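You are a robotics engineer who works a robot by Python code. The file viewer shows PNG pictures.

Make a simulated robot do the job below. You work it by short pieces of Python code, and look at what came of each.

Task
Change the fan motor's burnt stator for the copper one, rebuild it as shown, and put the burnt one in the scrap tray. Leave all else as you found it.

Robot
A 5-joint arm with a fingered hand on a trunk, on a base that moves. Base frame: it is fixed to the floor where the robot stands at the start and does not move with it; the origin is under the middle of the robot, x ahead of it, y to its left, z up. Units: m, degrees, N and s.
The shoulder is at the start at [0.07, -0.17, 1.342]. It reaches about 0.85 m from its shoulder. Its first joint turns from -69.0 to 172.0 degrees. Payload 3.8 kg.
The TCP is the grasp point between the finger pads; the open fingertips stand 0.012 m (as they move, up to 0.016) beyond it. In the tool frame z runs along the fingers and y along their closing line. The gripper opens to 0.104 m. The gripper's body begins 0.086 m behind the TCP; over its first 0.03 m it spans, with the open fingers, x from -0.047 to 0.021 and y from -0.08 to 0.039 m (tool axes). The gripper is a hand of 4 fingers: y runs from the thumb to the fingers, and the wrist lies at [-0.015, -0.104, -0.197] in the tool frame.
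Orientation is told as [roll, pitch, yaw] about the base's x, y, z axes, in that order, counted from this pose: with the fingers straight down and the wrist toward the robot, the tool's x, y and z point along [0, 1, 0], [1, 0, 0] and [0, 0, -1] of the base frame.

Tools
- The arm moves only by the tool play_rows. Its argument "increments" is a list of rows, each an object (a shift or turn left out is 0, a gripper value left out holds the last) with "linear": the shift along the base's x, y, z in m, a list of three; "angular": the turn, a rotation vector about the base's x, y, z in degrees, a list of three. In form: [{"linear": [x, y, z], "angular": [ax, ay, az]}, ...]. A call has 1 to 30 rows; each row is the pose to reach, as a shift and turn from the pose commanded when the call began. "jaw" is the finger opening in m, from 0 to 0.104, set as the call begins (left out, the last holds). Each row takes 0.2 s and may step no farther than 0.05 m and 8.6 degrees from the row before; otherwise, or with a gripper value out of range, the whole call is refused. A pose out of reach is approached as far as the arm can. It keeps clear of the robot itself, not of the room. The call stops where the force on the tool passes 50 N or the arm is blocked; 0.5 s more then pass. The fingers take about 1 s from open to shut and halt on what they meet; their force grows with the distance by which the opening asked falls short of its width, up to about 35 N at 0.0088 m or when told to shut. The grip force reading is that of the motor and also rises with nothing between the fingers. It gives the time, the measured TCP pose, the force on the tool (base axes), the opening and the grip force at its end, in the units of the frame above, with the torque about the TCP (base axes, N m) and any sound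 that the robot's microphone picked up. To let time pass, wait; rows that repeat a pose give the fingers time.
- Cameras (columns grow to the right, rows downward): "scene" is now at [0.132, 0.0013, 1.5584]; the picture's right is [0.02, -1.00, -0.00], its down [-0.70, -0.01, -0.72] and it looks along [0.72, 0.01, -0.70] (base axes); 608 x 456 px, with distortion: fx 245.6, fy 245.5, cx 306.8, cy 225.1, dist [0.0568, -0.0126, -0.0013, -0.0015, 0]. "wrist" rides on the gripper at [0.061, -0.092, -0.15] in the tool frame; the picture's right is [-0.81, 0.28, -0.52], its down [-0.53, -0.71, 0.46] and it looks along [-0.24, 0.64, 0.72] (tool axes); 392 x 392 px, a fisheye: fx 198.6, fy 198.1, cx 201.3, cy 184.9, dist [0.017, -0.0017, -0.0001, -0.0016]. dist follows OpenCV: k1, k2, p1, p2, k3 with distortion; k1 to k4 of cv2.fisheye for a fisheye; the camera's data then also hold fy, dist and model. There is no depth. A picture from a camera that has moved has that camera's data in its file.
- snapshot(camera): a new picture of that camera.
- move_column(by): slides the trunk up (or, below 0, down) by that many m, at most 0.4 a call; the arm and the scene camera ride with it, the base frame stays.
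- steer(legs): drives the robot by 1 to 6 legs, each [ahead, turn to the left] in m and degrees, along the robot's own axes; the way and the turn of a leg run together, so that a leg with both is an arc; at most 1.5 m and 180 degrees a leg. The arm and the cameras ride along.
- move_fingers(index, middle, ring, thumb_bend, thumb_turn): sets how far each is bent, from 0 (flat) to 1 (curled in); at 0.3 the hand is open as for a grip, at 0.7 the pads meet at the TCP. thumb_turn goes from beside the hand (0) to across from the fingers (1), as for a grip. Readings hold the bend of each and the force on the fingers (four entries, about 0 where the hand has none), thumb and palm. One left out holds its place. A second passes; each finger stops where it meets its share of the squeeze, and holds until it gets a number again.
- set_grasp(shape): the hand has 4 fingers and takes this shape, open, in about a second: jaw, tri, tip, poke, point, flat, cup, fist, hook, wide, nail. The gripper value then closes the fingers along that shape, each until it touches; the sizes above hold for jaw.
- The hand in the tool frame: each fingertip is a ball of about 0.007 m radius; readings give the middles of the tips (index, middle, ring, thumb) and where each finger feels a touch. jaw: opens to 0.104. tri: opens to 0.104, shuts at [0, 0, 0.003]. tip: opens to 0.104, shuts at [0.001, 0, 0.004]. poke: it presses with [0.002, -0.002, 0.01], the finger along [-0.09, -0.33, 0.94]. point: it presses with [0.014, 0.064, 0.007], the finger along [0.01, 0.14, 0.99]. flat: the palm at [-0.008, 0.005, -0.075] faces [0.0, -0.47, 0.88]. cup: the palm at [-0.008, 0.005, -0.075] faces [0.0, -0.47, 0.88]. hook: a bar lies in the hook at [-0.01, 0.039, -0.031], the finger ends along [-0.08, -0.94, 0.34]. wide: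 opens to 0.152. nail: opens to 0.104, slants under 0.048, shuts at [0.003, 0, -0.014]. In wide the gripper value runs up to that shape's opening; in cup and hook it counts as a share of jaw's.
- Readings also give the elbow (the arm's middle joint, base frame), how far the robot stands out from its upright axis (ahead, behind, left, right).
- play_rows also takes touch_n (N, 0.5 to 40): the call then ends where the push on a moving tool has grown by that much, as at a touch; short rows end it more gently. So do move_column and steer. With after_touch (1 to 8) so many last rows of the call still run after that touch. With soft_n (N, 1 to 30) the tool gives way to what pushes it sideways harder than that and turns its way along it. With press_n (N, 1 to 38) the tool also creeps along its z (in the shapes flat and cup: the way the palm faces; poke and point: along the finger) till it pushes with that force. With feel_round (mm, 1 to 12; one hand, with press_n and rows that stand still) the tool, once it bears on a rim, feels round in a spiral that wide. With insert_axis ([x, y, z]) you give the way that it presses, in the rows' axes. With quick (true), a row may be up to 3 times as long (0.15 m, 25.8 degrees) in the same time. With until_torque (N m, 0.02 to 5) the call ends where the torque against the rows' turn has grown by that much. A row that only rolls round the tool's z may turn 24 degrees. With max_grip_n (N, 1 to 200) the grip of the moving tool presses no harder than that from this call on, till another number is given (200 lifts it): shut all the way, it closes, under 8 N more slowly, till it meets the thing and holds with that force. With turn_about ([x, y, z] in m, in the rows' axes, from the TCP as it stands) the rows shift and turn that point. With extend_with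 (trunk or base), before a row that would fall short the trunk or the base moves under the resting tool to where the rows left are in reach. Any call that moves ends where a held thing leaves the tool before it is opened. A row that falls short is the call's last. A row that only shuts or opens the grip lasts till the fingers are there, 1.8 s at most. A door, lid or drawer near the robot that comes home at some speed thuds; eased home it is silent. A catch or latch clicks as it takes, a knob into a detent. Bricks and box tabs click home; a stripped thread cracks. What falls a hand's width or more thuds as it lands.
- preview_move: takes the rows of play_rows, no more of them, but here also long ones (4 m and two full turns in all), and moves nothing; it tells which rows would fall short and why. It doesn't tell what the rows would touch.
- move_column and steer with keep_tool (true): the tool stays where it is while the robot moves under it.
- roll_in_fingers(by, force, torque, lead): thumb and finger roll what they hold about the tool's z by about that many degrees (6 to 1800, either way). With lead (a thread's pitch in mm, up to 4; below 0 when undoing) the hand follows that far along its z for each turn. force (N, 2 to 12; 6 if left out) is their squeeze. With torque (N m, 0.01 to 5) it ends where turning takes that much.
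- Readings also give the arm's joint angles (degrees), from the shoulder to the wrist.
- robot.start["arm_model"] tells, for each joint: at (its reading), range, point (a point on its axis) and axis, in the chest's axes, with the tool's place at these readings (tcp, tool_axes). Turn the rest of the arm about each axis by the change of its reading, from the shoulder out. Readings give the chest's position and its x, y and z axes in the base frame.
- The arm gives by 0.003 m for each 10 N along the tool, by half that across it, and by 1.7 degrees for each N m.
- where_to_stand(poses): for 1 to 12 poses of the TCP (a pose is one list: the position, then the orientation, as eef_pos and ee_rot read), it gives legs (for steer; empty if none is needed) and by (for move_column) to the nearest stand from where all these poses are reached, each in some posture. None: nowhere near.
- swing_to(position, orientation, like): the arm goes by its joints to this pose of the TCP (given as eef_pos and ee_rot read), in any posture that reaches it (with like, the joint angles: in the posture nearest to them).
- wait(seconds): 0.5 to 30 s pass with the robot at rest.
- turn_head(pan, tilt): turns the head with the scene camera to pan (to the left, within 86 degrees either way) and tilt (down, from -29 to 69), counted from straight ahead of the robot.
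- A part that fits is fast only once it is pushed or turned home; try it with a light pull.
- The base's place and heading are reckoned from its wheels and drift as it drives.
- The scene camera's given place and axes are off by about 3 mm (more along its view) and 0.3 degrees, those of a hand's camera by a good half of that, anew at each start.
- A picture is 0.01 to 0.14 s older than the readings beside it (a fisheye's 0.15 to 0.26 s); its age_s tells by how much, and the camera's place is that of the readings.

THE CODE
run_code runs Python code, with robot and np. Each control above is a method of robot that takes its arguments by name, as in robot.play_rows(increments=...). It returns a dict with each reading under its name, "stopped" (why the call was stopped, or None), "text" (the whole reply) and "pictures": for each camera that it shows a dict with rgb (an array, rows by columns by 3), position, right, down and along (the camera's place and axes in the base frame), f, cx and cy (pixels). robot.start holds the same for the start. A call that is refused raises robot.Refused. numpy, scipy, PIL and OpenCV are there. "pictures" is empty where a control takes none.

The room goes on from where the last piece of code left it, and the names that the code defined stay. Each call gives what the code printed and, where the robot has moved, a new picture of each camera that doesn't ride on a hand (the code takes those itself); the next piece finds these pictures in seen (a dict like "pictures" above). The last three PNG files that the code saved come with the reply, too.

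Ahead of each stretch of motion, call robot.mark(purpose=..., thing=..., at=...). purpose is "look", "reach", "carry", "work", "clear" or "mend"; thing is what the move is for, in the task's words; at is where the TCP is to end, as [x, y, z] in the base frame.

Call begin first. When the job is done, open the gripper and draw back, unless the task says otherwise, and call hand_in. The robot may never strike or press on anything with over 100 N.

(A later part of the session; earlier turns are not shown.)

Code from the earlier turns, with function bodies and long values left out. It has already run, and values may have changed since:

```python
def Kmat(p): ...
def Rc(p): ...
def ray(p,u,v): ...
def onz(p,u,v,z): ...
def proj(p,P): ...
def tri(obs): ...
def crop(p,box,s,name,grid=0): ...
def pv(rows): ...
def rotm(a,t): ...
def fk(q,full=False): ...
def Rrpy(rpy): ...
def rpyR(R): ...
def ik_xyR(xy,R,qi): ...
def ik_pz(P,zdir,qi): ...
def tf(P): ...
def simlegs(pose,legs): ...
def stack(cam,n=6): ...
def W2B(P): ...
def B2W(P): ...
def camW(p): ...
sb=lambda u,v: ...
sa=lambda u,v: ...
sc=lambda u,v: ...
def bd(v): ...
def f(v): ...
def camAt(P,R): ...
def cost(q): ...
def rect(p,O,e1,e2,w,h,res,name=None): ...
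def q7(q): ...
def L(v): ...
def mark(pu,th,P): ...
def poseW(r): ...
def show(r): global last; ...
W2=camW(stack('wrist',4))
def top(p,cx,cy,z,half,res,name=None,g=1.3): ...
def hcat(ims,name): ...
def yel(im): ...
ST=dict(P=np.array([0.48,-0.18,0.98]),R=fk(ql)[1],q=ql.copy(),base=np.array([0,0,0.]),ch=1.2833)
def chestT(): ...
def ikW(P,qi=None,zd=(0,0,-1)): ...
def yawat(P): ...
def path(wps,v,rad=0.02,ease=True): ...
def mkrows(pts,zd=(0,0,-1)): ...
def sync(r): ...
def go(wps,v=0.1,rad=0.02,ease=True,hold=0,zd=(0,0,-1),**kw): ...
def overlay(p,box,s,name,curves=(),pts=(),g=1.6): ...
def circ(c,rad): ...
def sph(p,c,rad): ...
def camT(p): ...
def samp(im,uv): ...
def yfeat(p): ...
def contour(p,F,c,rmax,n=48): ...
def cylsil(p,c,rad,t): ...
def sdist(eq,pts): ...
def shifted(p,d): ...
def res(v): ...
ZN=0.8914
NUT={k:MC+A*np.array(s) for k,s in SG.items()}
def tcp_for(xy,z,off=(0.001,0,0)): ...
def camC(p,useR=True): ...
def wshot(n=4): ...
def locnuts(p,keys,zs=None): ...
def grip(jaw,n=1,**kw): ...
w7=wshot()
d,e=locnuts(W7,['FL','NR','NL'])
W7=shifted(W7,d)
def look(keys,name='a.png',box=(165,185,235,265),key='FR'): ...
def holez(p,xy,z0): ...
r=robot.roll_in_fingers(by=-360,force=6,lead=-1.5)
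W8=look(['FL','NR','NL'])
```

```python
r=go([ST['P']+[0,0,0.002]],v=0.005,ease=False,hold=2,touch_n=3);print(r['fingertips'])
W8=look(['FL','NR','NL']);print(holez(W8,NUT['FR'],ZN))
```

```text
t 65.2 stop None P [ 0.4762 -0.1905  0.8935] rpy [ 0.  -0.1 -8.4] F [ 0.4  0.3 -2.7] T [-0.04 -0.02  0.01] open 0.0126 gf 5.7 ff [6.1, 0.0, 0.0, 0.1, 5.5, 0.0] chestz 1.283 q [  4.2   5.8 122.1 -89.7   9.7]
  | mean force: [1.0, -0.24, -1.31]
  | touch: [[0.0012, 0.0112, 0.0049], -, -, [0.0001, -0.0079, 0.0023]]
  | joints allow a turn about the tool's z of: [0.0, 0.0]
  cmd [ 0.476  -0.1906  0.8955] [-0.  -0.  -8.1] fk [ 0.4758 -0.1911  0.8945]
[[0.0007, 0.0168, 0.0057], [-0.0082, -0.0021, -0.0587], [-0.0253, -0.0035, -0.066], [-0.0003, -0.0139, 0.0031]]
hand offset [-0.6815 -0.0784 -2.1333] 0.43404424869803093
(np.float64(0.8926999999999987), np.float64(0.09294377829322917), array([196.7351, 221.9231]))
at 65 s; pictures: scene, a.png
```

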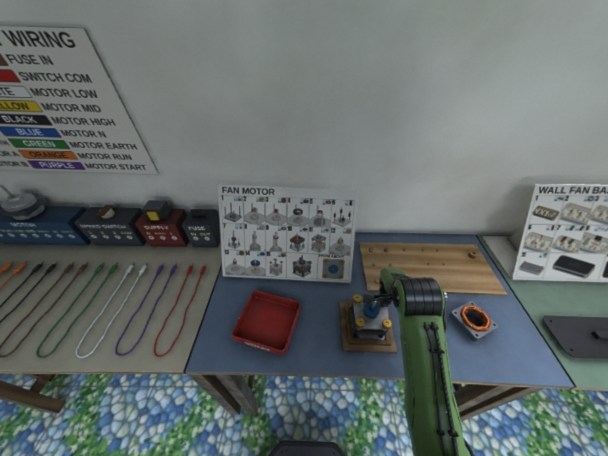

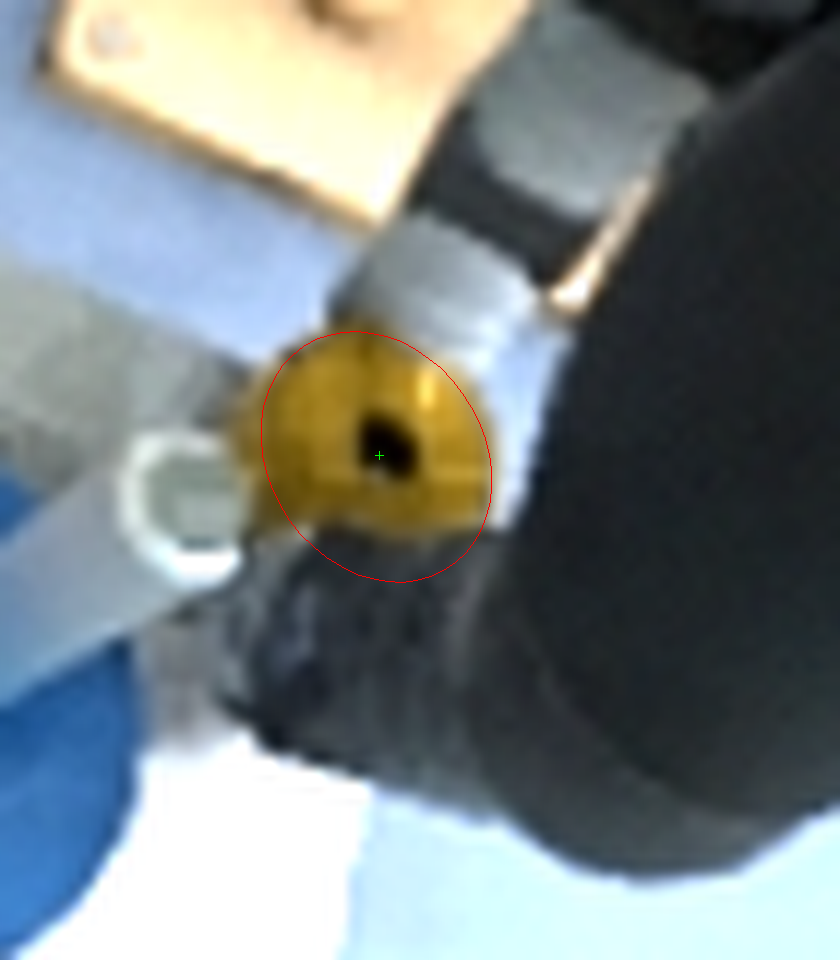

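```python
r=robot.roll_in_fingers(by=-360,force=6);show(r);print(r['fingertips'])
W8=look(['FL','NR','NL']);print(holez(W8,NUT['FR'],ZN+.002))
```

```text
t 87.7 stop None P [ 0.4753 -0.1919  0.8938] rpy [ 0.1  0.  -8.2] F [-0.3 -0.1 -0.2] T [-0.02 -0.   -0.01] open 0.0211 gf 0.1 ff [0.0, 0.1, 0.0, 0.0, 0.1, 0.0] chestz 1.2831 q [  4.2   5.8 122.3 -90.    9.7]
  | fingers rolled: -357.0
  | strokes: 11
[[0.0011, 0.0197, 0.0046], [-0.0078, -0.0027, -0.0521], [-0.0249, -0.0049, -0.0603], [0.0001, -0.0199, 0.0035]]
hand offset [-1.3951  0.5798 -0.8822] 0.3993726220247941
(np.float64(0.8940499999999988), np.float64(0.30351424108253316), array([197.7383, 221.8004]))
at 88 s; pictures: scene, a.png
```

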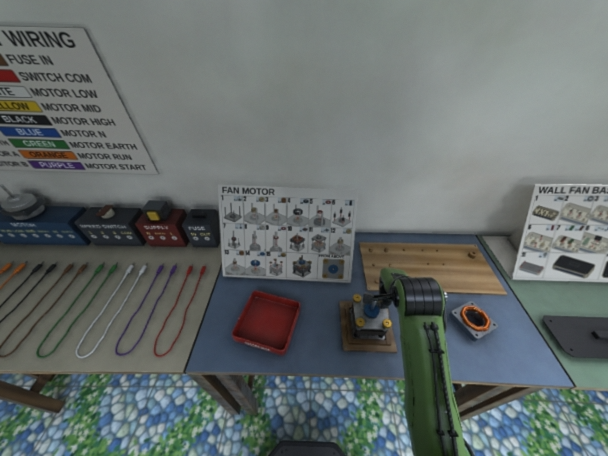

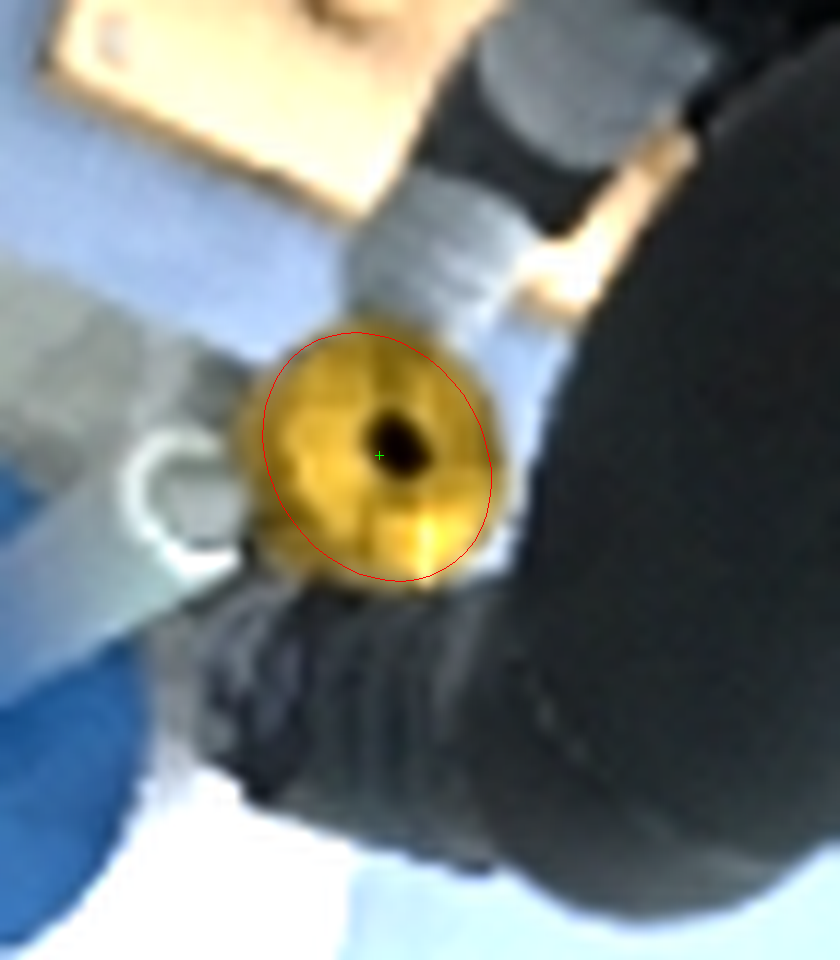

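```python
def up(dz,**kw): return go([ST['P']+[0,0,dz]],v=0.02,ease=False,**kw)
r=up(0.0013)
r=robot.roll_in_fingers(by=-380,force=6);show(r);print(r['fingertips'])
W8=look(['FL','NR','NL']);print(holez(W8,NUT['FR'],ZN+.004))
```

```text
t 88.2 stop None P [ 0.4751 -0.1909  0.8963] rpy [ 0.1  0.  -8.2] F [-0.   0.2 -0.5] T [ 0.02 -0.01  0.01] open 0.0254 gf 0.0 ff [0.0, 0.1, 0.0, 0.1, 0.1, 0.0] chestz 1.2831 q [  4.4   5.8 122.6 -90.4   9.7]
  | joints allow a turn about the tool's z of: [0.0, 0.0]
  cmd [ 0.476  -0.1906  0.8968] [-0.  -0.  -8.1] fk [ 0.4752 -0.1909  0.8978]
t 113.0 stop None P [ 0.4754 -0.1911  0.8961] rpy [ 0.1  0.  -8.2] F [ 0.1 -0.4  0. ] T [0.02 0.01 0.  ] open 0.024 gf 0.1 ff [0.0, 0.1, 0.0, 0.0, 0.0, 0.0] chestz 1.2831 q [  4.5   5.8 122.5 -90.4   9.7]
  | mean force: [0.31, -0.33, -0.05]
  | fingers rolled: -383.0
  | strokes: 11
[[0.0, 0.0213, 0.0045], [-0.0084, -0.0032, -0.0526], [-0.0251, -0.0063, -0.0588], [0.0001, -0.0193, 0.0035]]
hand offset [-0.8894  0.7136 -0.557 ] 0.45708378983282427
(np.float64(0.8946999999999989), np.float64(0.5525228336934291), array([197.3637, 222.8668]))
at 113 s; pictures: scene, a.png
```

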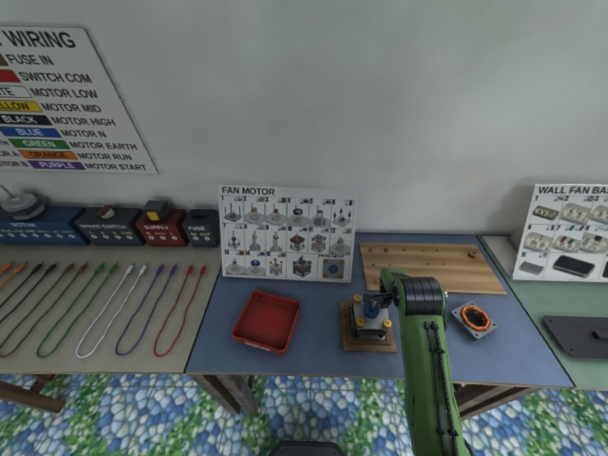

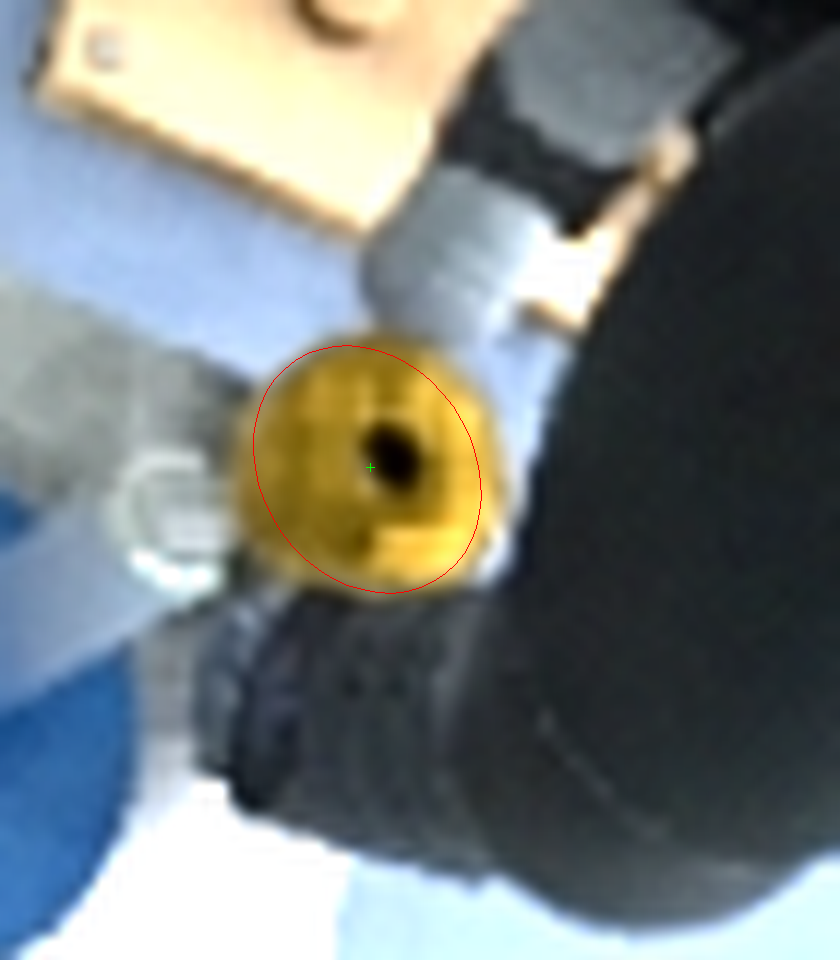

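```python
r=grip(0.0,max_grip_n=5)
r=go([ST['P']+[0,0,0.012]],v=0.015,ease=False,hold=1,touch_n=3);print(r['fingertips'])
W8=look(['FL','NR','NL'],box=(150,185,235,275))
```

```text
t 114.0 stop None P [ 0.477  -0.1894  0.8962] rpy [ 0.1  0.  -8.2] F [ 1.6 -0.7 -1.2] T [-0.02 -0.    0.  ] open 0.0156 gf 4.9 ff [6.1, 0.0, 0.1, 0.0, 4.3, 0.1] chestz 1.283 q [  4.5   5.8 122.4 -90.3   9.7]
  | mean force: [0.65, -0.35, 0.37]
  | touch: [[0.0004, 0.0099, 0.0039], -, -, [0.0015, -0.009, 0.0032]]
  | joints allow a turn about the tool's z of: [0.0, 0.0]
[[0.0014, 0.0153, 0.0045], [-0.0087, -0.0029, -0.0494], [-0.0247, -0.0071, -0.0587], [-0.0002, -0.0147, 0.0033]]
t 115.5 stop None P [ 0.4748 -0.1907  0.9088] rpy [-0.1 -0.1 -8.3] F [-0.1 -0.3  0.3] T [ 0.01 -0.03 -0.01] open 0.0133 gf 4.7 ff [5.4, 0.1, 0.0, 0.0, 5.4, 0.0] chestz 1.2831 q [  5.6   5.9 123.8 -92.8   9.6]
  | touch: [[0.0002, 0.0105, 0.0043], -, -, [0.0008, -0.0091, 0.0025]]
  | joints allow a turn about the tool's z of: [0.0, 0.0]
  cmd [ 0.476  -0.1906  0.9088] [ 0.  -0.  -8.3] fk [ 0.4758 -0.1913  0.9091]
[[0.0003, 0.015, 0.0046], [-0.0087, -0.0035, -0.0569], [-0.0245, -0.0052, -0.0652], [-0.0002, -0.0147, 0.0033]]
hand offset [-0.7461  0.1824 -1.8579] 0.4042989842121004
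at 115 s; pictures: scene, a.png
```

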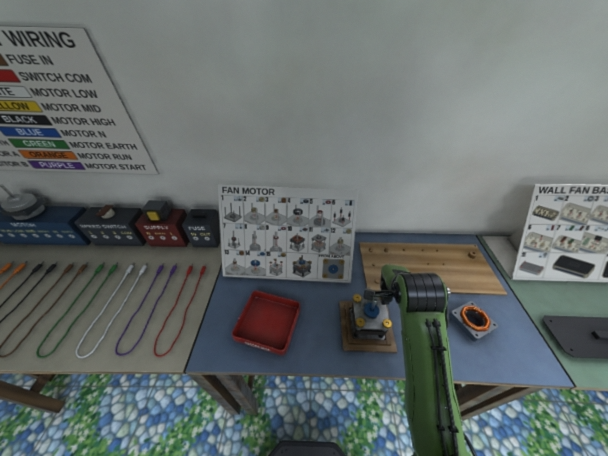

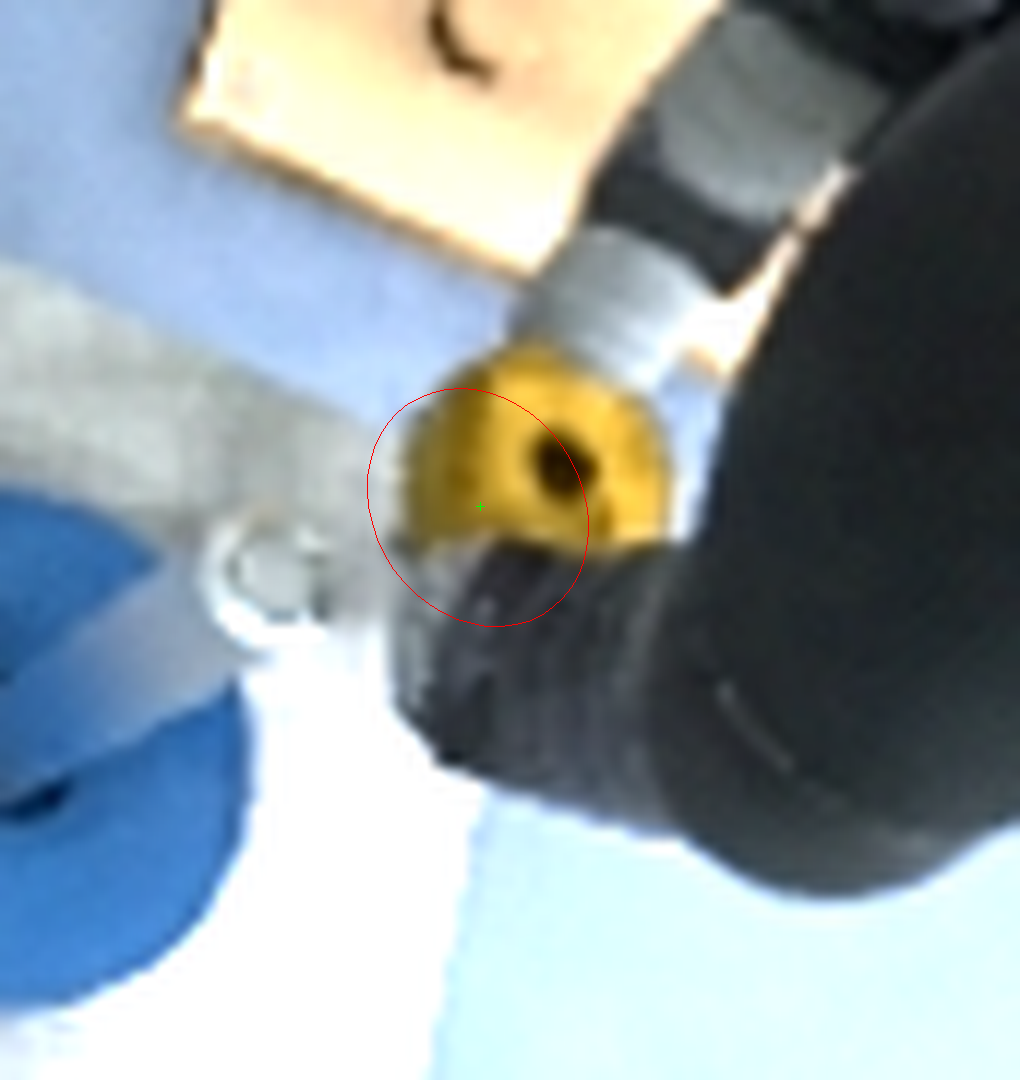

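```python
P7=camW(stack('scene',6))
ims=[rect(p,np.array([0.78,-0.05,0.81]),np.array([0,-1.,0]),np.array([-1.,0,0]),0.6,0.5,0.0008) for p in (P7,W2)]
hcat([np.clip(i*1.5,0,255).astype(np.uint8) for i in ims],'a.png')
for P in [(0.59,-0.325),(0.585,-0.36),(0.58,-0.395),(0.61,-0.30)]: print(P,yawat((*P,0.82)))
```

```text
(0.59, -0.325) (np.float64(-28.11), np.float64(0.0), array([ 20.,  17.,  81., -68.,  27.]))
(0.585, -0.36) (np.float64(-34.12), np.float64(0.0), array([ 20.,  20.,  80., -68.,  32.]))
(0.58, -0.395) (np.float64(-40.17), np.float64(0.0), array([ 21.,  23.,  77., -68.,  38.]))
(0.61, -0.3) (np.float64(-23.16), np.float64(0.0), array([ 23.,  14.,  78., -66.,  22.]))
at 115 s; pictures: a.png
```

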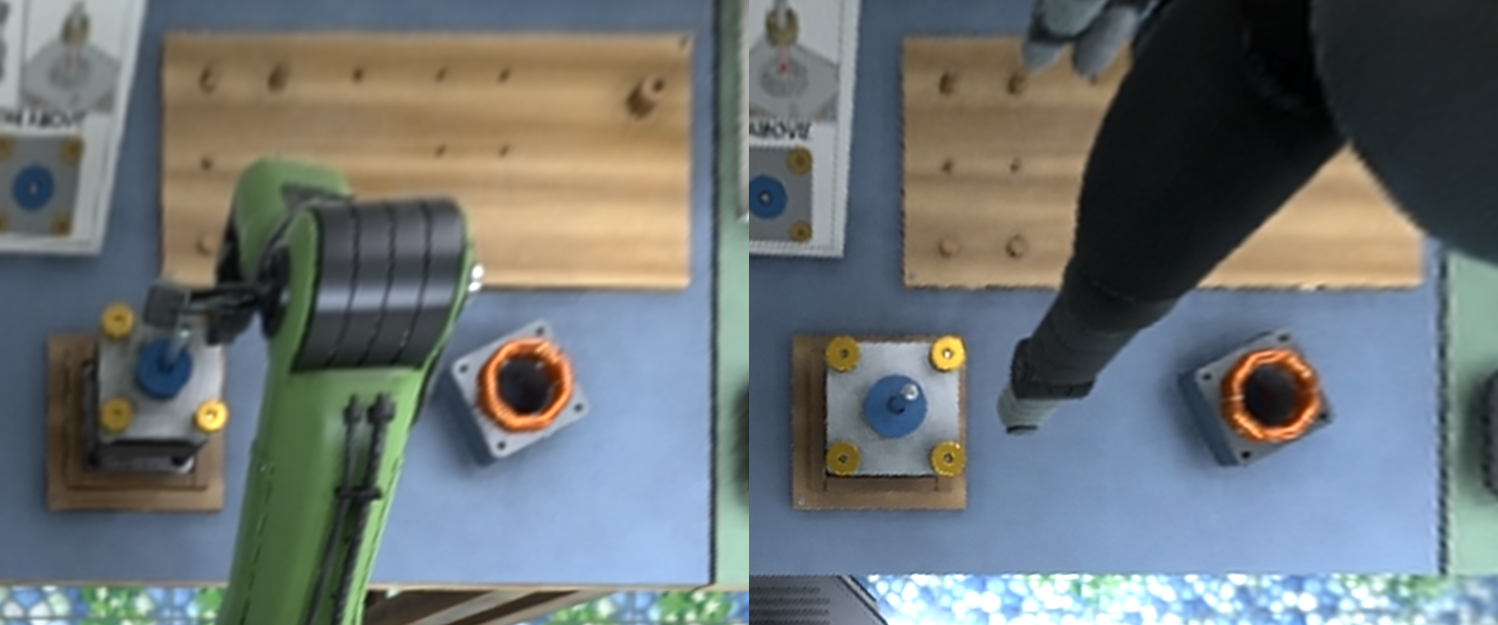

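```python
SPOT={'FR':(0.58,-0.42),'FL':(0.585,-0.385),'NR':(0.59,-0.35),'NL':(0.595,-0.315)}
s=SPOT['FR'];mark('carry','far-right brass nut',(*s,0.822))
r=go([ST['P']+[0,0,0.018],(*s,0.885),(*s,0.836)],v=0.14,rad=0.035)
r=go([(*s,0.812)],v=0.015,ease=False,touch_n=2);print(r['fingertips'])
w9=wshot();overlay(camC(w9),(140,160,250,290),8,'a.png',g=2)
```

```text
t 118.4 stop None P [ 0.58   -0.4197  0.8367] rpy [  0.1   0.1 -45.5] F [-0.   0.7 -0.3] T [0.01 0.   0.  ] open 0.0139 gf 4.9 ff [5.0, 0.1, 0.0, 0.0, 4.8, 0.0] chestz 1.2831 q [ 22.5  25.4  76.5 -71.8  41.3]
  | touch: [[-0.0006, 0.0095, 0.0036], -, -, [0.0012, -0.0106, 0.0028]]
  | joints allow a turn about the tool's z of: [0.0, 0.0]
  cmd [ 0.58  -0.42   0.836] [  0.   -0.  -45.2] fk [ 0.5792 -0.4195  0.8372]
t 120.3 stop stopped in row 7: the force on the tool changed by as much as was asked; the commanded pose now lies on the row's line, as far along as the tool got P [ 0.5809 -0.4197  0.8209] rpy [  0.    0.  -44.3] F [-0.7 -0.7  0.5] T [0.02 0.   0.01] open 0.014 gf 5.5 ff [5.2, 0.0, 0.0, 0.0, 5.3, 0.0] chestz 1.283 q [ 22.2  24.9  73.9 -68.4  40.4]
  | touch: [[-0.0001, 0.0086, 0.0039], -, -, [0.0012, -0.0102, 0.0039]]
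  | joints allow a turn about the tool's z of: [0.0, 0.0]
  | stopped in row 7: the force on the tool changed by as much as was asked; the commanded pose now lies on the row's line, as far along as the tool got
  synced [ 0.5804 -0.4196  0.8208]
  cmd [ 0.5804 -0.4196  0.8208] [  0.    0.  -44.3] fk [ 0.5799 -0.4195  0.8216]
[[0.0011, 0.0142, 0.004], [-0.0087, -0.0035, -0.0569], [-0.0245, -0.0052, -0.0652], [0.0002, -0.0157, 0.0027]]
at 120 s; pictures: scene, a.png
```

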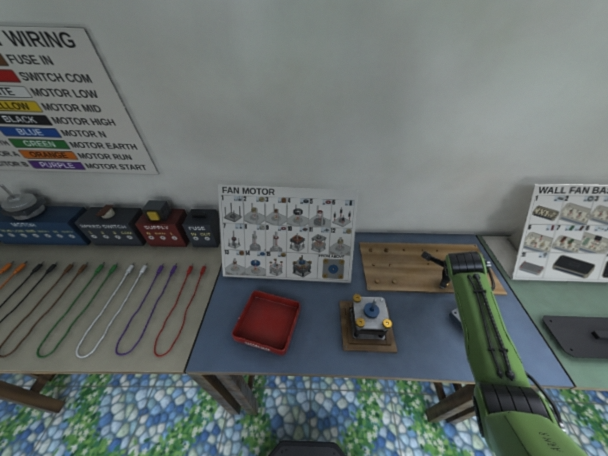

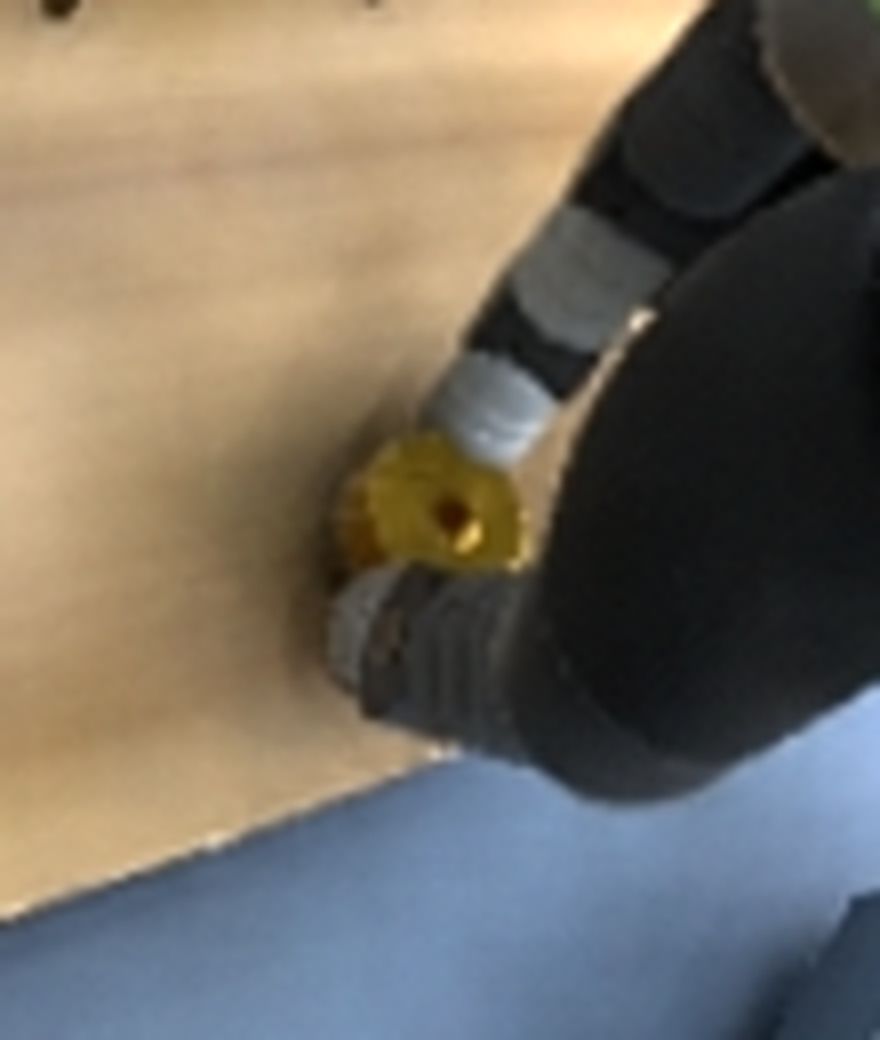

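```python
PLACED={'FR':ST['P'].copy()}
mark('clear','far-right brass nut',ST['P']+[0,0,0.05])
r=grip(0.034)
n=tcp_for(NUT['NR'],0.8935);print(n,yawat(n),yawat(n+[0,0,.045]))
mark('reach','near-right brass nut',n)
r=go([(*ST['P'][:2],0.90),(n[0]+.02,n[1]-0.06,0.94),(n[0],n[1],0.935),(n[0],n[1],0.912)],v=0.15,rad=0.04,hold=1)
w9=wshot();W9=camC(w9);d,e=locnuts(W9,['FL','NR','NL']);print(d*1000,e)
overlay(shifted(W9,d),(70,100,260,300),5,'a.png',[circ((*n_,ZN),0.0104) for n_ in NUT.values()],g=2)
P7=camW(stack('scene',6));crop(P7,(400,250,500,310),10,'b.png')
```

```text
t 121.5 stop None P [ 0.5809 -0.4199  0.8205] rpy [  0.    0.1 -44.3] F [-0.1 -0.7  0.5] T [-0.01 -0.    0.  ] open 0.0361 gf 0.0 ff [0.0, 0.0, 0.1, 0.0, 0.0, 0.0] chestz 1.283 q [ 22.2  24.9  73.9 -68.4  40.4]
  | mean force: [0.07, 0.17, 0.75]
  | joints allow a turn about the tool's z of: [0.0, 0.0]
[[-0.0003, 0.0258, 0.0042], [-0.0088, -0.0044, -0.0498], [-0.0247, -0.0072, -0.0573], [0.0002, -0.0245, 0.0029]]
[ 0.41   -0.1906  0.8935] (np.float64(-8.61), np.float64(0.0), array([ -7.,   7., 134., -91.,  12.])) (np.float64(-9.7), np.float64(0.0), array([  -1.,    7.,  139., -102.,   12.]))
t 124.7 stop None P [ 0.4086 -0.1907  0.9126] rpy [-0.1 -0.3 -8.8] F [-0.9 -0.5  0.7] T [-0.   -0.01  0.01] open 0.0359 gf 0.1 ff [0.0, 0.0, 0.0, 0.1, 0.0, 0.0] chestz 1.2831 q [ -4.7   7.2 136.5 -95.1  11.6]
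  | joints allow a turn about the tool's z of: [0.0, 0.0]
  cmd [ 0.41   -0.1906  0.912 ] [ 0.  -0.  -9.1] fk [ 0.4091 -0.1906  0.9137]
[-1.4853  1.1013 -0.313 ] 0.41685848958088684
at 125 s; pictures: scene, a.png, b.png
```

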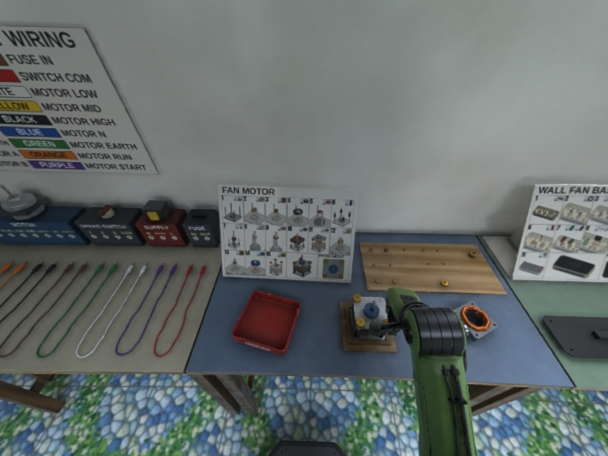

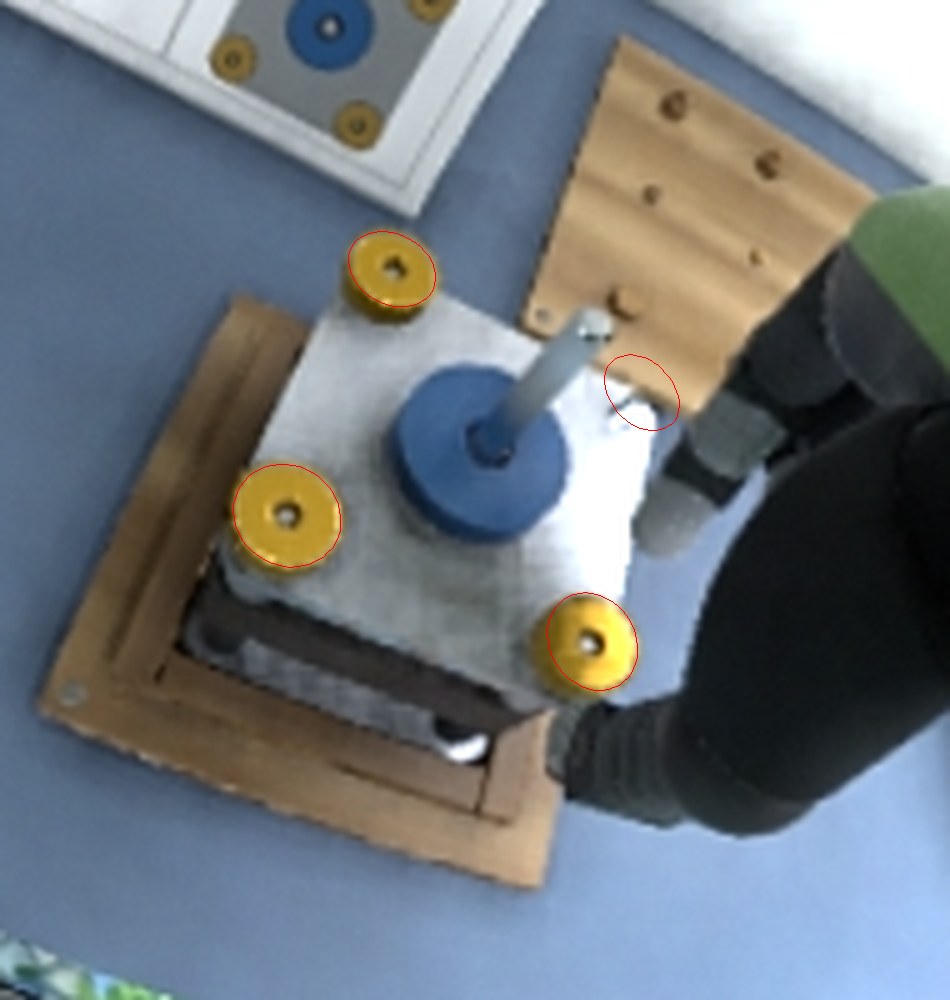

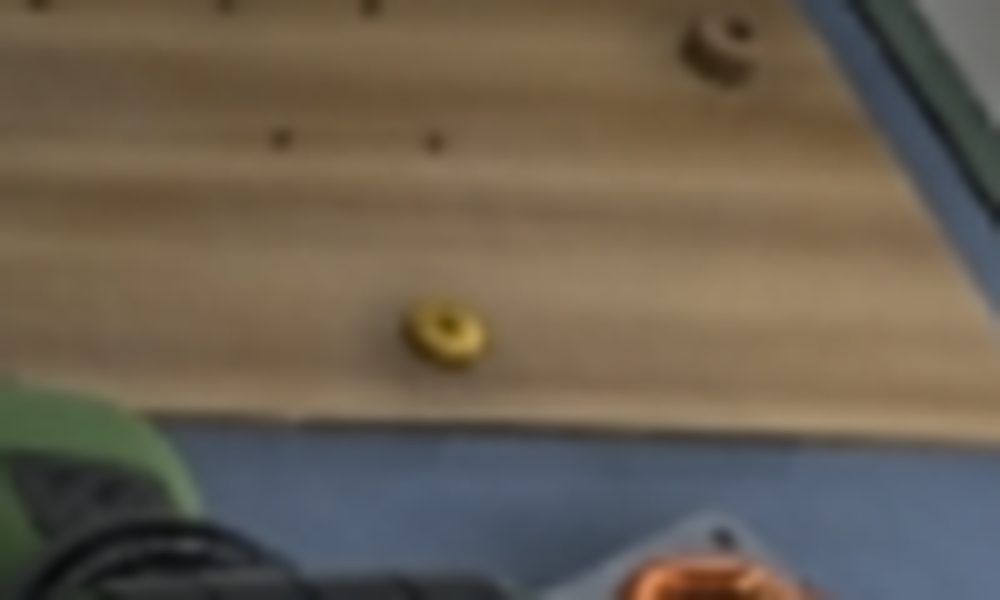

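```python
CORR=np.array([0.001,-0.0003])
def nutT(k,z): return tcp_for(NUT[k]+CORR,z,(0.0003,0,0))
r=go([nutT('NR',0.8943)],v=0.03,touch_n=3,hold=1)
mark('work','near-right brass nut',nutT('NR',0.897))
r=robot.roll_in_fingers(by=-380,force=10);show(r);print(r['fingertips'])
W8=look(['FL','NL'],key='NR');print(holez(W8,NUT['NR'],ZN+.001))
```

```text
t 125.8 stop None P [ 0.4097 -0.1911  0.8936] rpy [-0.1 -0.1 -8.3] F [0.1 0.  0.2] T [-0.    0.04  0.03] open 0.0359 gf 0.1 ff [0.1, 0.0, 0.0, 0.0, 0.0, 0.1] chestz 1.2831 q [ -6.4   7.  133.9 -90.9  11.3]
  | joints allow a turn about the tool's z of: [0.0, 0.0]
  cmd [ 0.4111 -0.1902  0.8943] [-0.  -0.  -8.5] fk [ 0.4104 -0.1904  0.8957]
t 152.8 stop None P [ 0.4092 -0.1909  0.8936] rpy [-0.1 -0.1 -8.3] F [ 0.2 -0.4  0.2] T [-0.01 -0.03 -0.02] open 0.0283 gf 0.1 ff [0.0, 0.0, 0.0, 0.0, 0.0, 0.0] chestz 1.2831 q [ -6.5   7.  133.9 -90.8  11.3]
  | mean force: [-0.17, 0.09, 0.09]
  | fingers rolled: -377.0
  | strokes: 12
[[0.0015, 0.0197, 0.0042], [-0.0082, -0.0028, -0.0496], [-0.025, -0.0059, -0.0571], [-0.0001, -0.0197, 0.003]]
hand offset [-1.7643  0.7699 -0.1038] 0.3952137592246614
(np.float64(0.8917999999999989), np.float64(0.4848164127973868), array([197.2477, 223.4498]))
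at 153 s; pictures: scene, a.png
```

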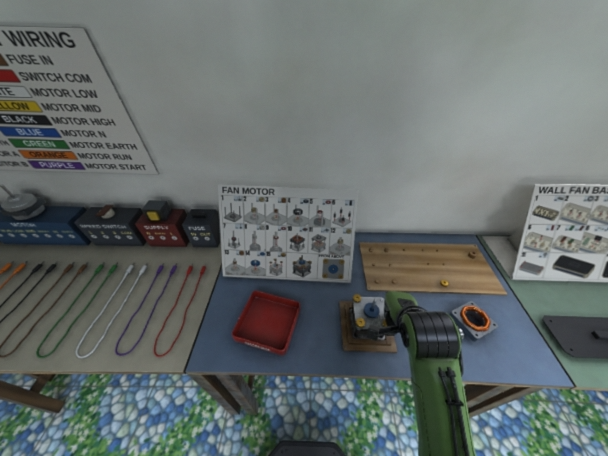

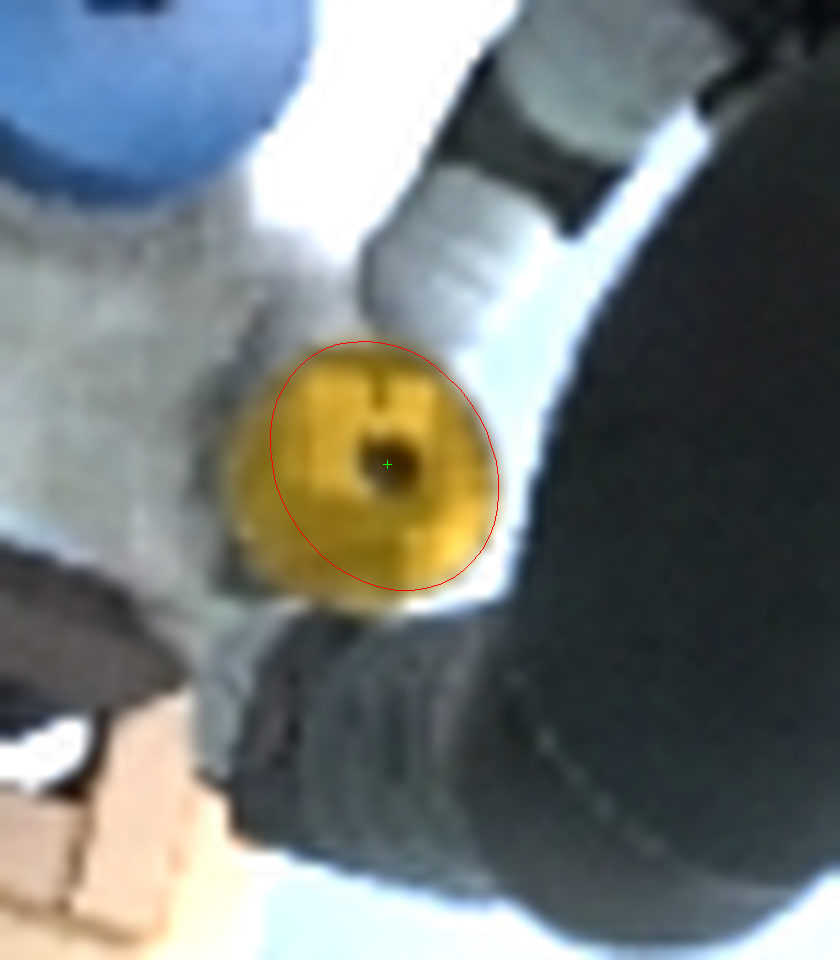

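```python
def track(key,others,name='a.png'):
    w=wshot();Wc=camC(w)
    if len(others)>=2:
        d,e=locnuts(Wc,others);Wc=shifted(Wc,d)
    z,e,uv=holez(Wc,NUT[key],ZN+.002);print('  rise %.2f mm, side %.2f px'%((z-ZN)*1000,e),uv,'cmd z',ST['P'][2].round(4))
    overlay(Wc,(165,185,235,265),12,name,[circ((*NUT[key],ZN),0.0104)],[(*NUT[key],ZN)],g=3);return Wc
r=robot.roll_in_fingers(by=-380,force=6);show(r)
track('NR',['FL','NL'],'b.png')
r=up(0.002)
r=robot.roll_in_fingers(by=-380,force=6);show(r)
W8=track('NR',['FL','NL'])
```

```text
t 179.5 stop None P [ 0.4092 -0.1909  0.8935] rpy [-0.1 -0.1 -8.3] F [ 0.9 -0.1  0.1] T [ 0.   -0.02  0.01] open 0.0234 gf 0.1 ff [0.0, 0.0, 0.0, 0.1, 0.1, 0.0] chestz 1.2831 q [ -6.5   7.  133.9 -90.8  11.3]
  | mean force: [0.32, -0.3, 0.17]
  | fingers rolled: -377.0
  | strokes: 12
  rise 1.75 mm, side 0.65 px [198.1459 223.1989] cmd z 0.8943
t 180.0 stop None P [ 0.4114 -0.1903  0.8947] rpy [-0.1 -0.2 -8.3] F [-0.2 -0.4  0.2] T [-0.06  0.01 -0.01] open 0.0235 gf 0.0 ff [0.0, 0.1, 0.0, 0.0, 0.1, 0.1] chestz 1.2831 q [ -6.3   7.  134.2 -91.3  11.3]
  | joints allow a turn about the tool's z of: [0.0, 0.0]
  cmd [ 0.4111 -0.1902  0.8963] [-0.  -0.  -8.6] fk [ 0.4099 -0.1902  0.8974]
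t 204.5 stop None P [ 0.4112 -0.1904  0.8945] rpy [-0.1 -0.1 -8.3] F [-0.  -0.4  1. ] T [ 0.01 -0.    0.02] open 0.0214 gf 0.0 ff [0.0, 0.0, 0.0, 0.1, 0.0, 0.0] chestz 1.2831 q [ -6.3   7.  134.2 -91.3  11.3]
  | mean force: [1.08, -0.81, -0.02]
  | fingers rolled: -381.0
  | strokes: 11
  rise 2.00 mm, side 0.60 px [197.2948 223.6055] cmd z 0.8963
at 204 s; pictures: scene, b.png, a.png
```

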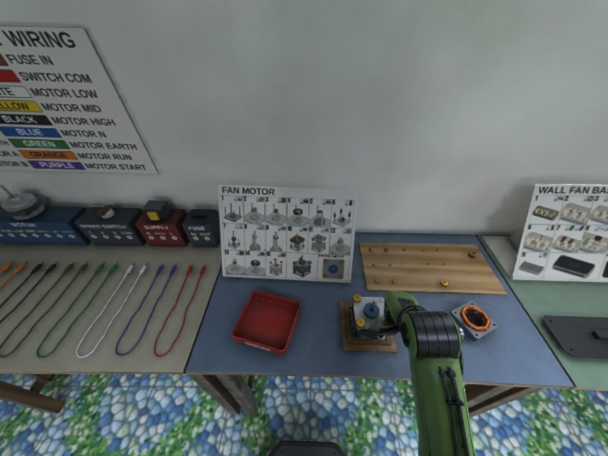

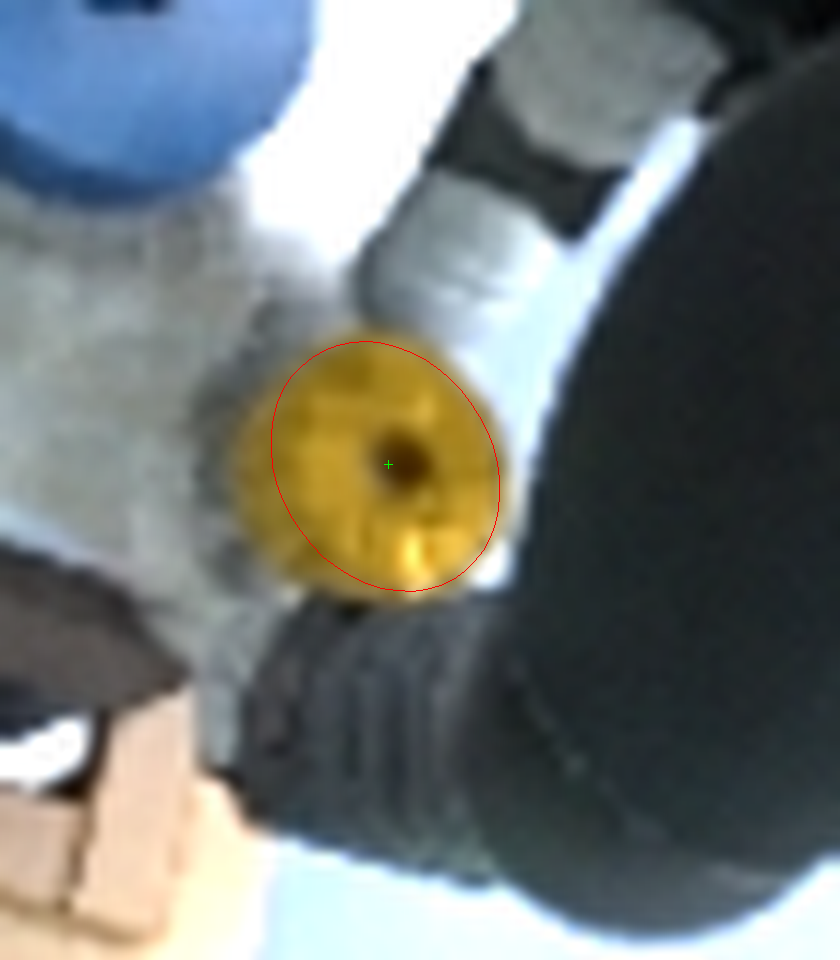

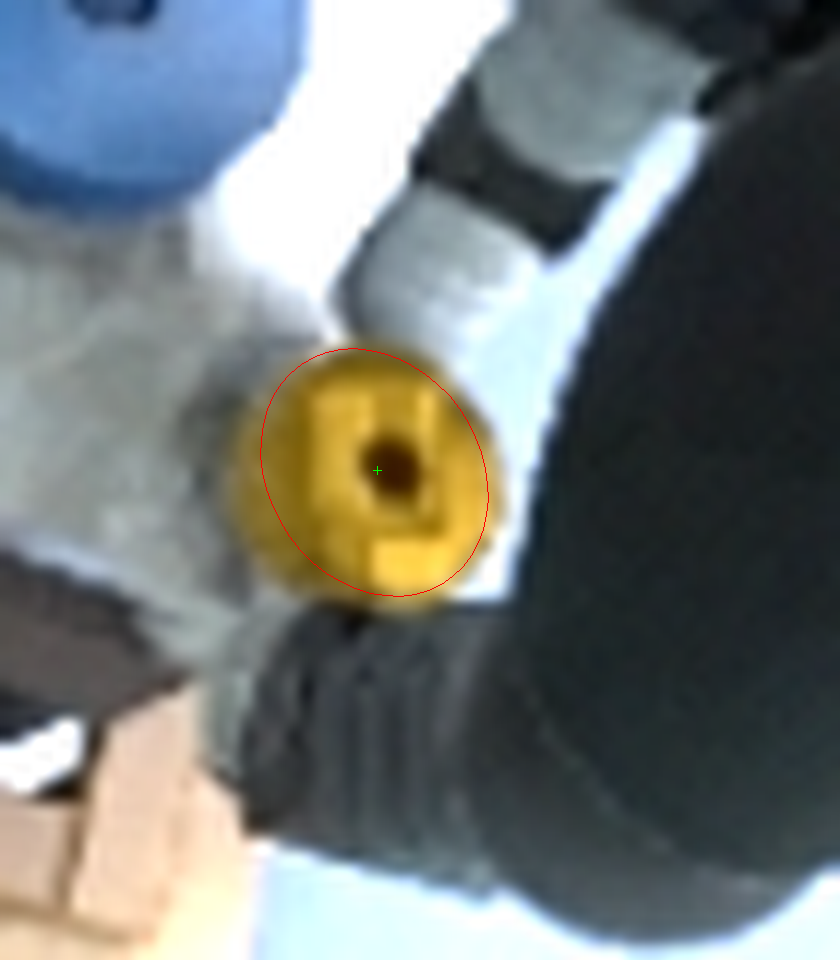

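```python
r=grip(0.0,max_grip_n=5)
r=go([ST['P']+[0,0,0.012]],v=0.015,ease=False,hold=1,touch_n=3);print(r['fingertips'])
W8=track('NR',['FL','NL'])
```

```text
t 205.6 stop None P [ 0.4119 -0.1904  0.8946] rpy [-0.1 -0.2 -8.3] F [2.3 0.1 0. ] T [0.   0.   0.01] open 0.0168 gf 5.0 ff [5.2, 0.1, 0.0, 0.0, 3.5, 0.0] chestz 1.2831 q [ -6.2   7.  134.2 -91.2  11.3]
  | mean force: [0.4, -0.31, 0.0]
  | touch: [[0.0002, 0.0102, 0.0036], -, -, [-0.0005, -0.0098, 0.0021]]
  | joints allow a turn about the tool's z of: [0.0, 0.0]
[[-0.0003, 0.0132, 0.004], [-0.0076, -0.0034, -0.0508], [-0.0245, -0.0072, -0.0592], [0.0003, -0.0159, 0.0022]]
t 206.9 stop None P [ 0.4106 -0.1898  0.9077] rpy [-0.3  0.  -8.5] F [-0.5  0.1  0.1] T [-0.    0.01 -0.01] open 0.016 gf 5.3 ff [4.4, 0.0, 0.0, 0.1, 4.4, 0.0] chestz 1.2831 q [ -4.8   7.1 135.6 -94.2  11.2]
  | touch: [[0.001, 0.0092, 0.0042], -, -, [-0.0008, -0.0094, 0.0034]]
  | joints allow a turn about the tool's z of: [0.0, 0.0]
  cmd [ 0.4111 -0.1902  0.9083] [-0.  -0.  -8.9] fk [ 0.4109 -0.1906  0.9093]
[[0.002, 0.0149, 0.0038], [-0.0078, -0.0036, -0.057], [-0.0254, -0.0051, -0.0636], [0.0, -0.0164, 0.0033]]
  rise 10.10 mm, side 1.48 px [196.6115 225.414 ] cmd z 0.9083
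at 207 s; pictures: scene, a.png
```

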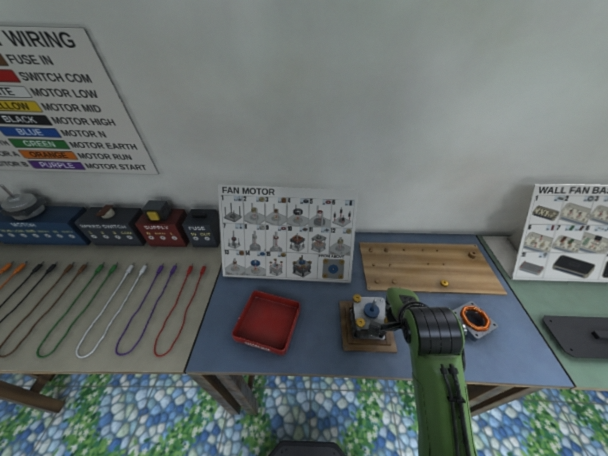

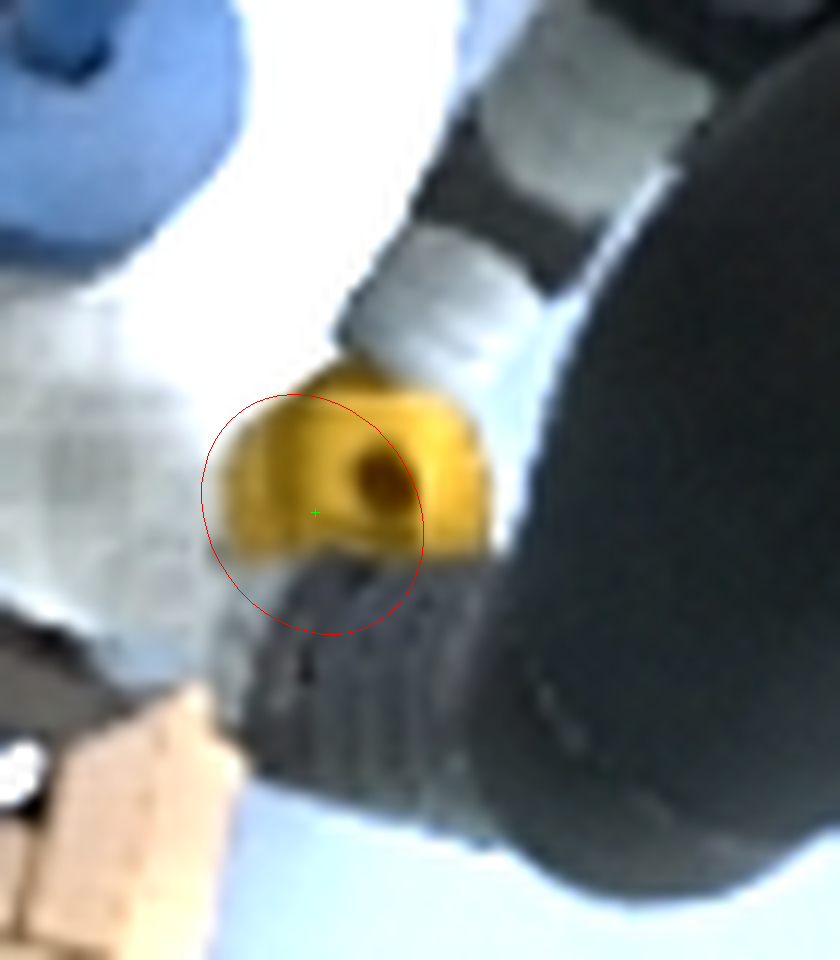

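```python
NAME={'FR':'far-right brass nut','FL':'far-left brass nut','NR':'near-right brass nut','NL':'near-left brass nut'}
def putnut(k,s,via):
    mark('carry',NAME[k],(*s,0.821))
    go(via+[(*s,0.885),(*s,0.832)],v=0.15,rad=0.035)
    r=go([(*s,0.812)],v=0.015,ease=False,touch_n=2);PLACED[k]=ST['P'].copy()
    assert r['stopped'] and ST['P'][2]<0.825
    mark('clear',NAME[k],ST['P']+[0,0,0.05]);return grip(0.034)
r=putnut('NR',(0.585,-0.385),[ST['P']+[0,0,0.018],ST['P']+[0.03,-0.06,0.018]])
n=nutT('FL',0.894);mark('reach',NAME['FL'],n)
r=go([(*ST['P'][:2],0.89),(0.52,-0.21,0.965),(n[0],n[1],0.968),(n[0],n[1],0.912)],v=0.15,rad=0.03,hold=1)
w9=wshot();W9=camC(w9);d,e=locnuts(W9,['FL','NL']);print(d*1000,e)
overlay(W9,(70,130,260,330),5,'a.png',[circ((*n_,ZN),0.0104) for n_ in NUT.values()],g=2)
```

```text
t 209.7 stop None P [ 0.5832 -0.3845  0.8308] rpy [ -0.1   0.1 -38.9] F [-0.4  0.2 -0.2] T [-0.03 -0.03  0.04] open 0.016 gf 5.2 ff [4.2, 0.0, 0.0, 0.0, 4.2, 0.1] chestz 1.2831 q [ 21.4  22.5  79.1 -70.9  36.1]
  | touch: [[0.0013, 0.0086, 0.004], -, -, [-0.0003, -0.0095, 0.0032]]
  | joints allow a turn about the tool's z of: [0.0, 0.0]
  cmd [ 0.585 -0.385  0.832] [  0.   -0.  -38.9] fk [ 0.5839 -0.3853  0.833 ]
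t 211.3 stop stopped in row 6: the force on the tool changed by as much as was asked; the commanded pose now lies on the row's line, as far along as the tool got P [ 0.5846 -0.3849  0.8203] rpy [ -0.3   0.  -37.9] F [ 1.  -0.5  0.3] T [ 0.01  0.   -0.02] open 0.0145 gf 5.4 ff [4.5, 0.0, 0.0, 0.0, 4.2, 0.0] chestz 1.283 q [ 21.2  22.2  77.4 -68.7  35.3]
  | touch: [[0.0006, 0.0095, 0.0041], -, -, [-0.0002, -0.0101, 0.0029]]
  | joints allow a turn about the tool's z of: [0.0, 0.0]
  | stopped in row 6: the force on the tool changed by as much as was asked; the commanded pose now lies on the row's line, as far along as the tool got
  synced [ 0.5845 -0.3851  0.8211]
  cmd [ 0.5845 -0.3851  0.8211] [ -0.3   0.  -37.9] fk [ 0.5844 -0.3854  0.8228]
t 212.6 stop None P [ 0.5837 -0.3843  0.8196] rpy [ -0.3   0.1 -37.9] F [-1.  -0.7  0.2] T [ 0.04 -0.    0.03] open 0.0365 gf 0.0 ff [0.1, 0.0, 0.0, 0.0, 0.1, 0.0] chestz 1.283 q [ 21.2  22.1  77.3 -68.6  35.3]
  | mean force: [0.01, 0.18, 0.64]
  | joints allow a turn about the tool's z of: [0.0, 0.0]
[[-0.0004, 0.0248, 0.0036], [-0.009, -0.0042, -0.0486], [-0.0252, -0.0071, -0.056], [0.0, -0.025, 0.0032]]
t 216.0 stop None P [ 0.4768 -0.1232  0.9113] rpy [ 0.  -0.1  6.9] F [0.4 0.  0.1] T [ 0.01 -0.03 -0.01] open 0.0361 gf 0.1 ff [0.0, 0.1, 0.1, 0.0, 0.1, 0.0] chestz 1.2831 q [  6.8  -4.9 123.3 -93.4  -8. ]
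  | joints allow a turn about the tool's z of: [0.0, 0.0]
  cmd [ 0.4771 -0.1242  0.912 ] [-0. -0.  7.] fk [ 0.4772 -0.1239  0.913 ]
[-0.5577  1.3856  1.0061] 0.47323846812931586
at 216 s; pictures: scene, a.png
```

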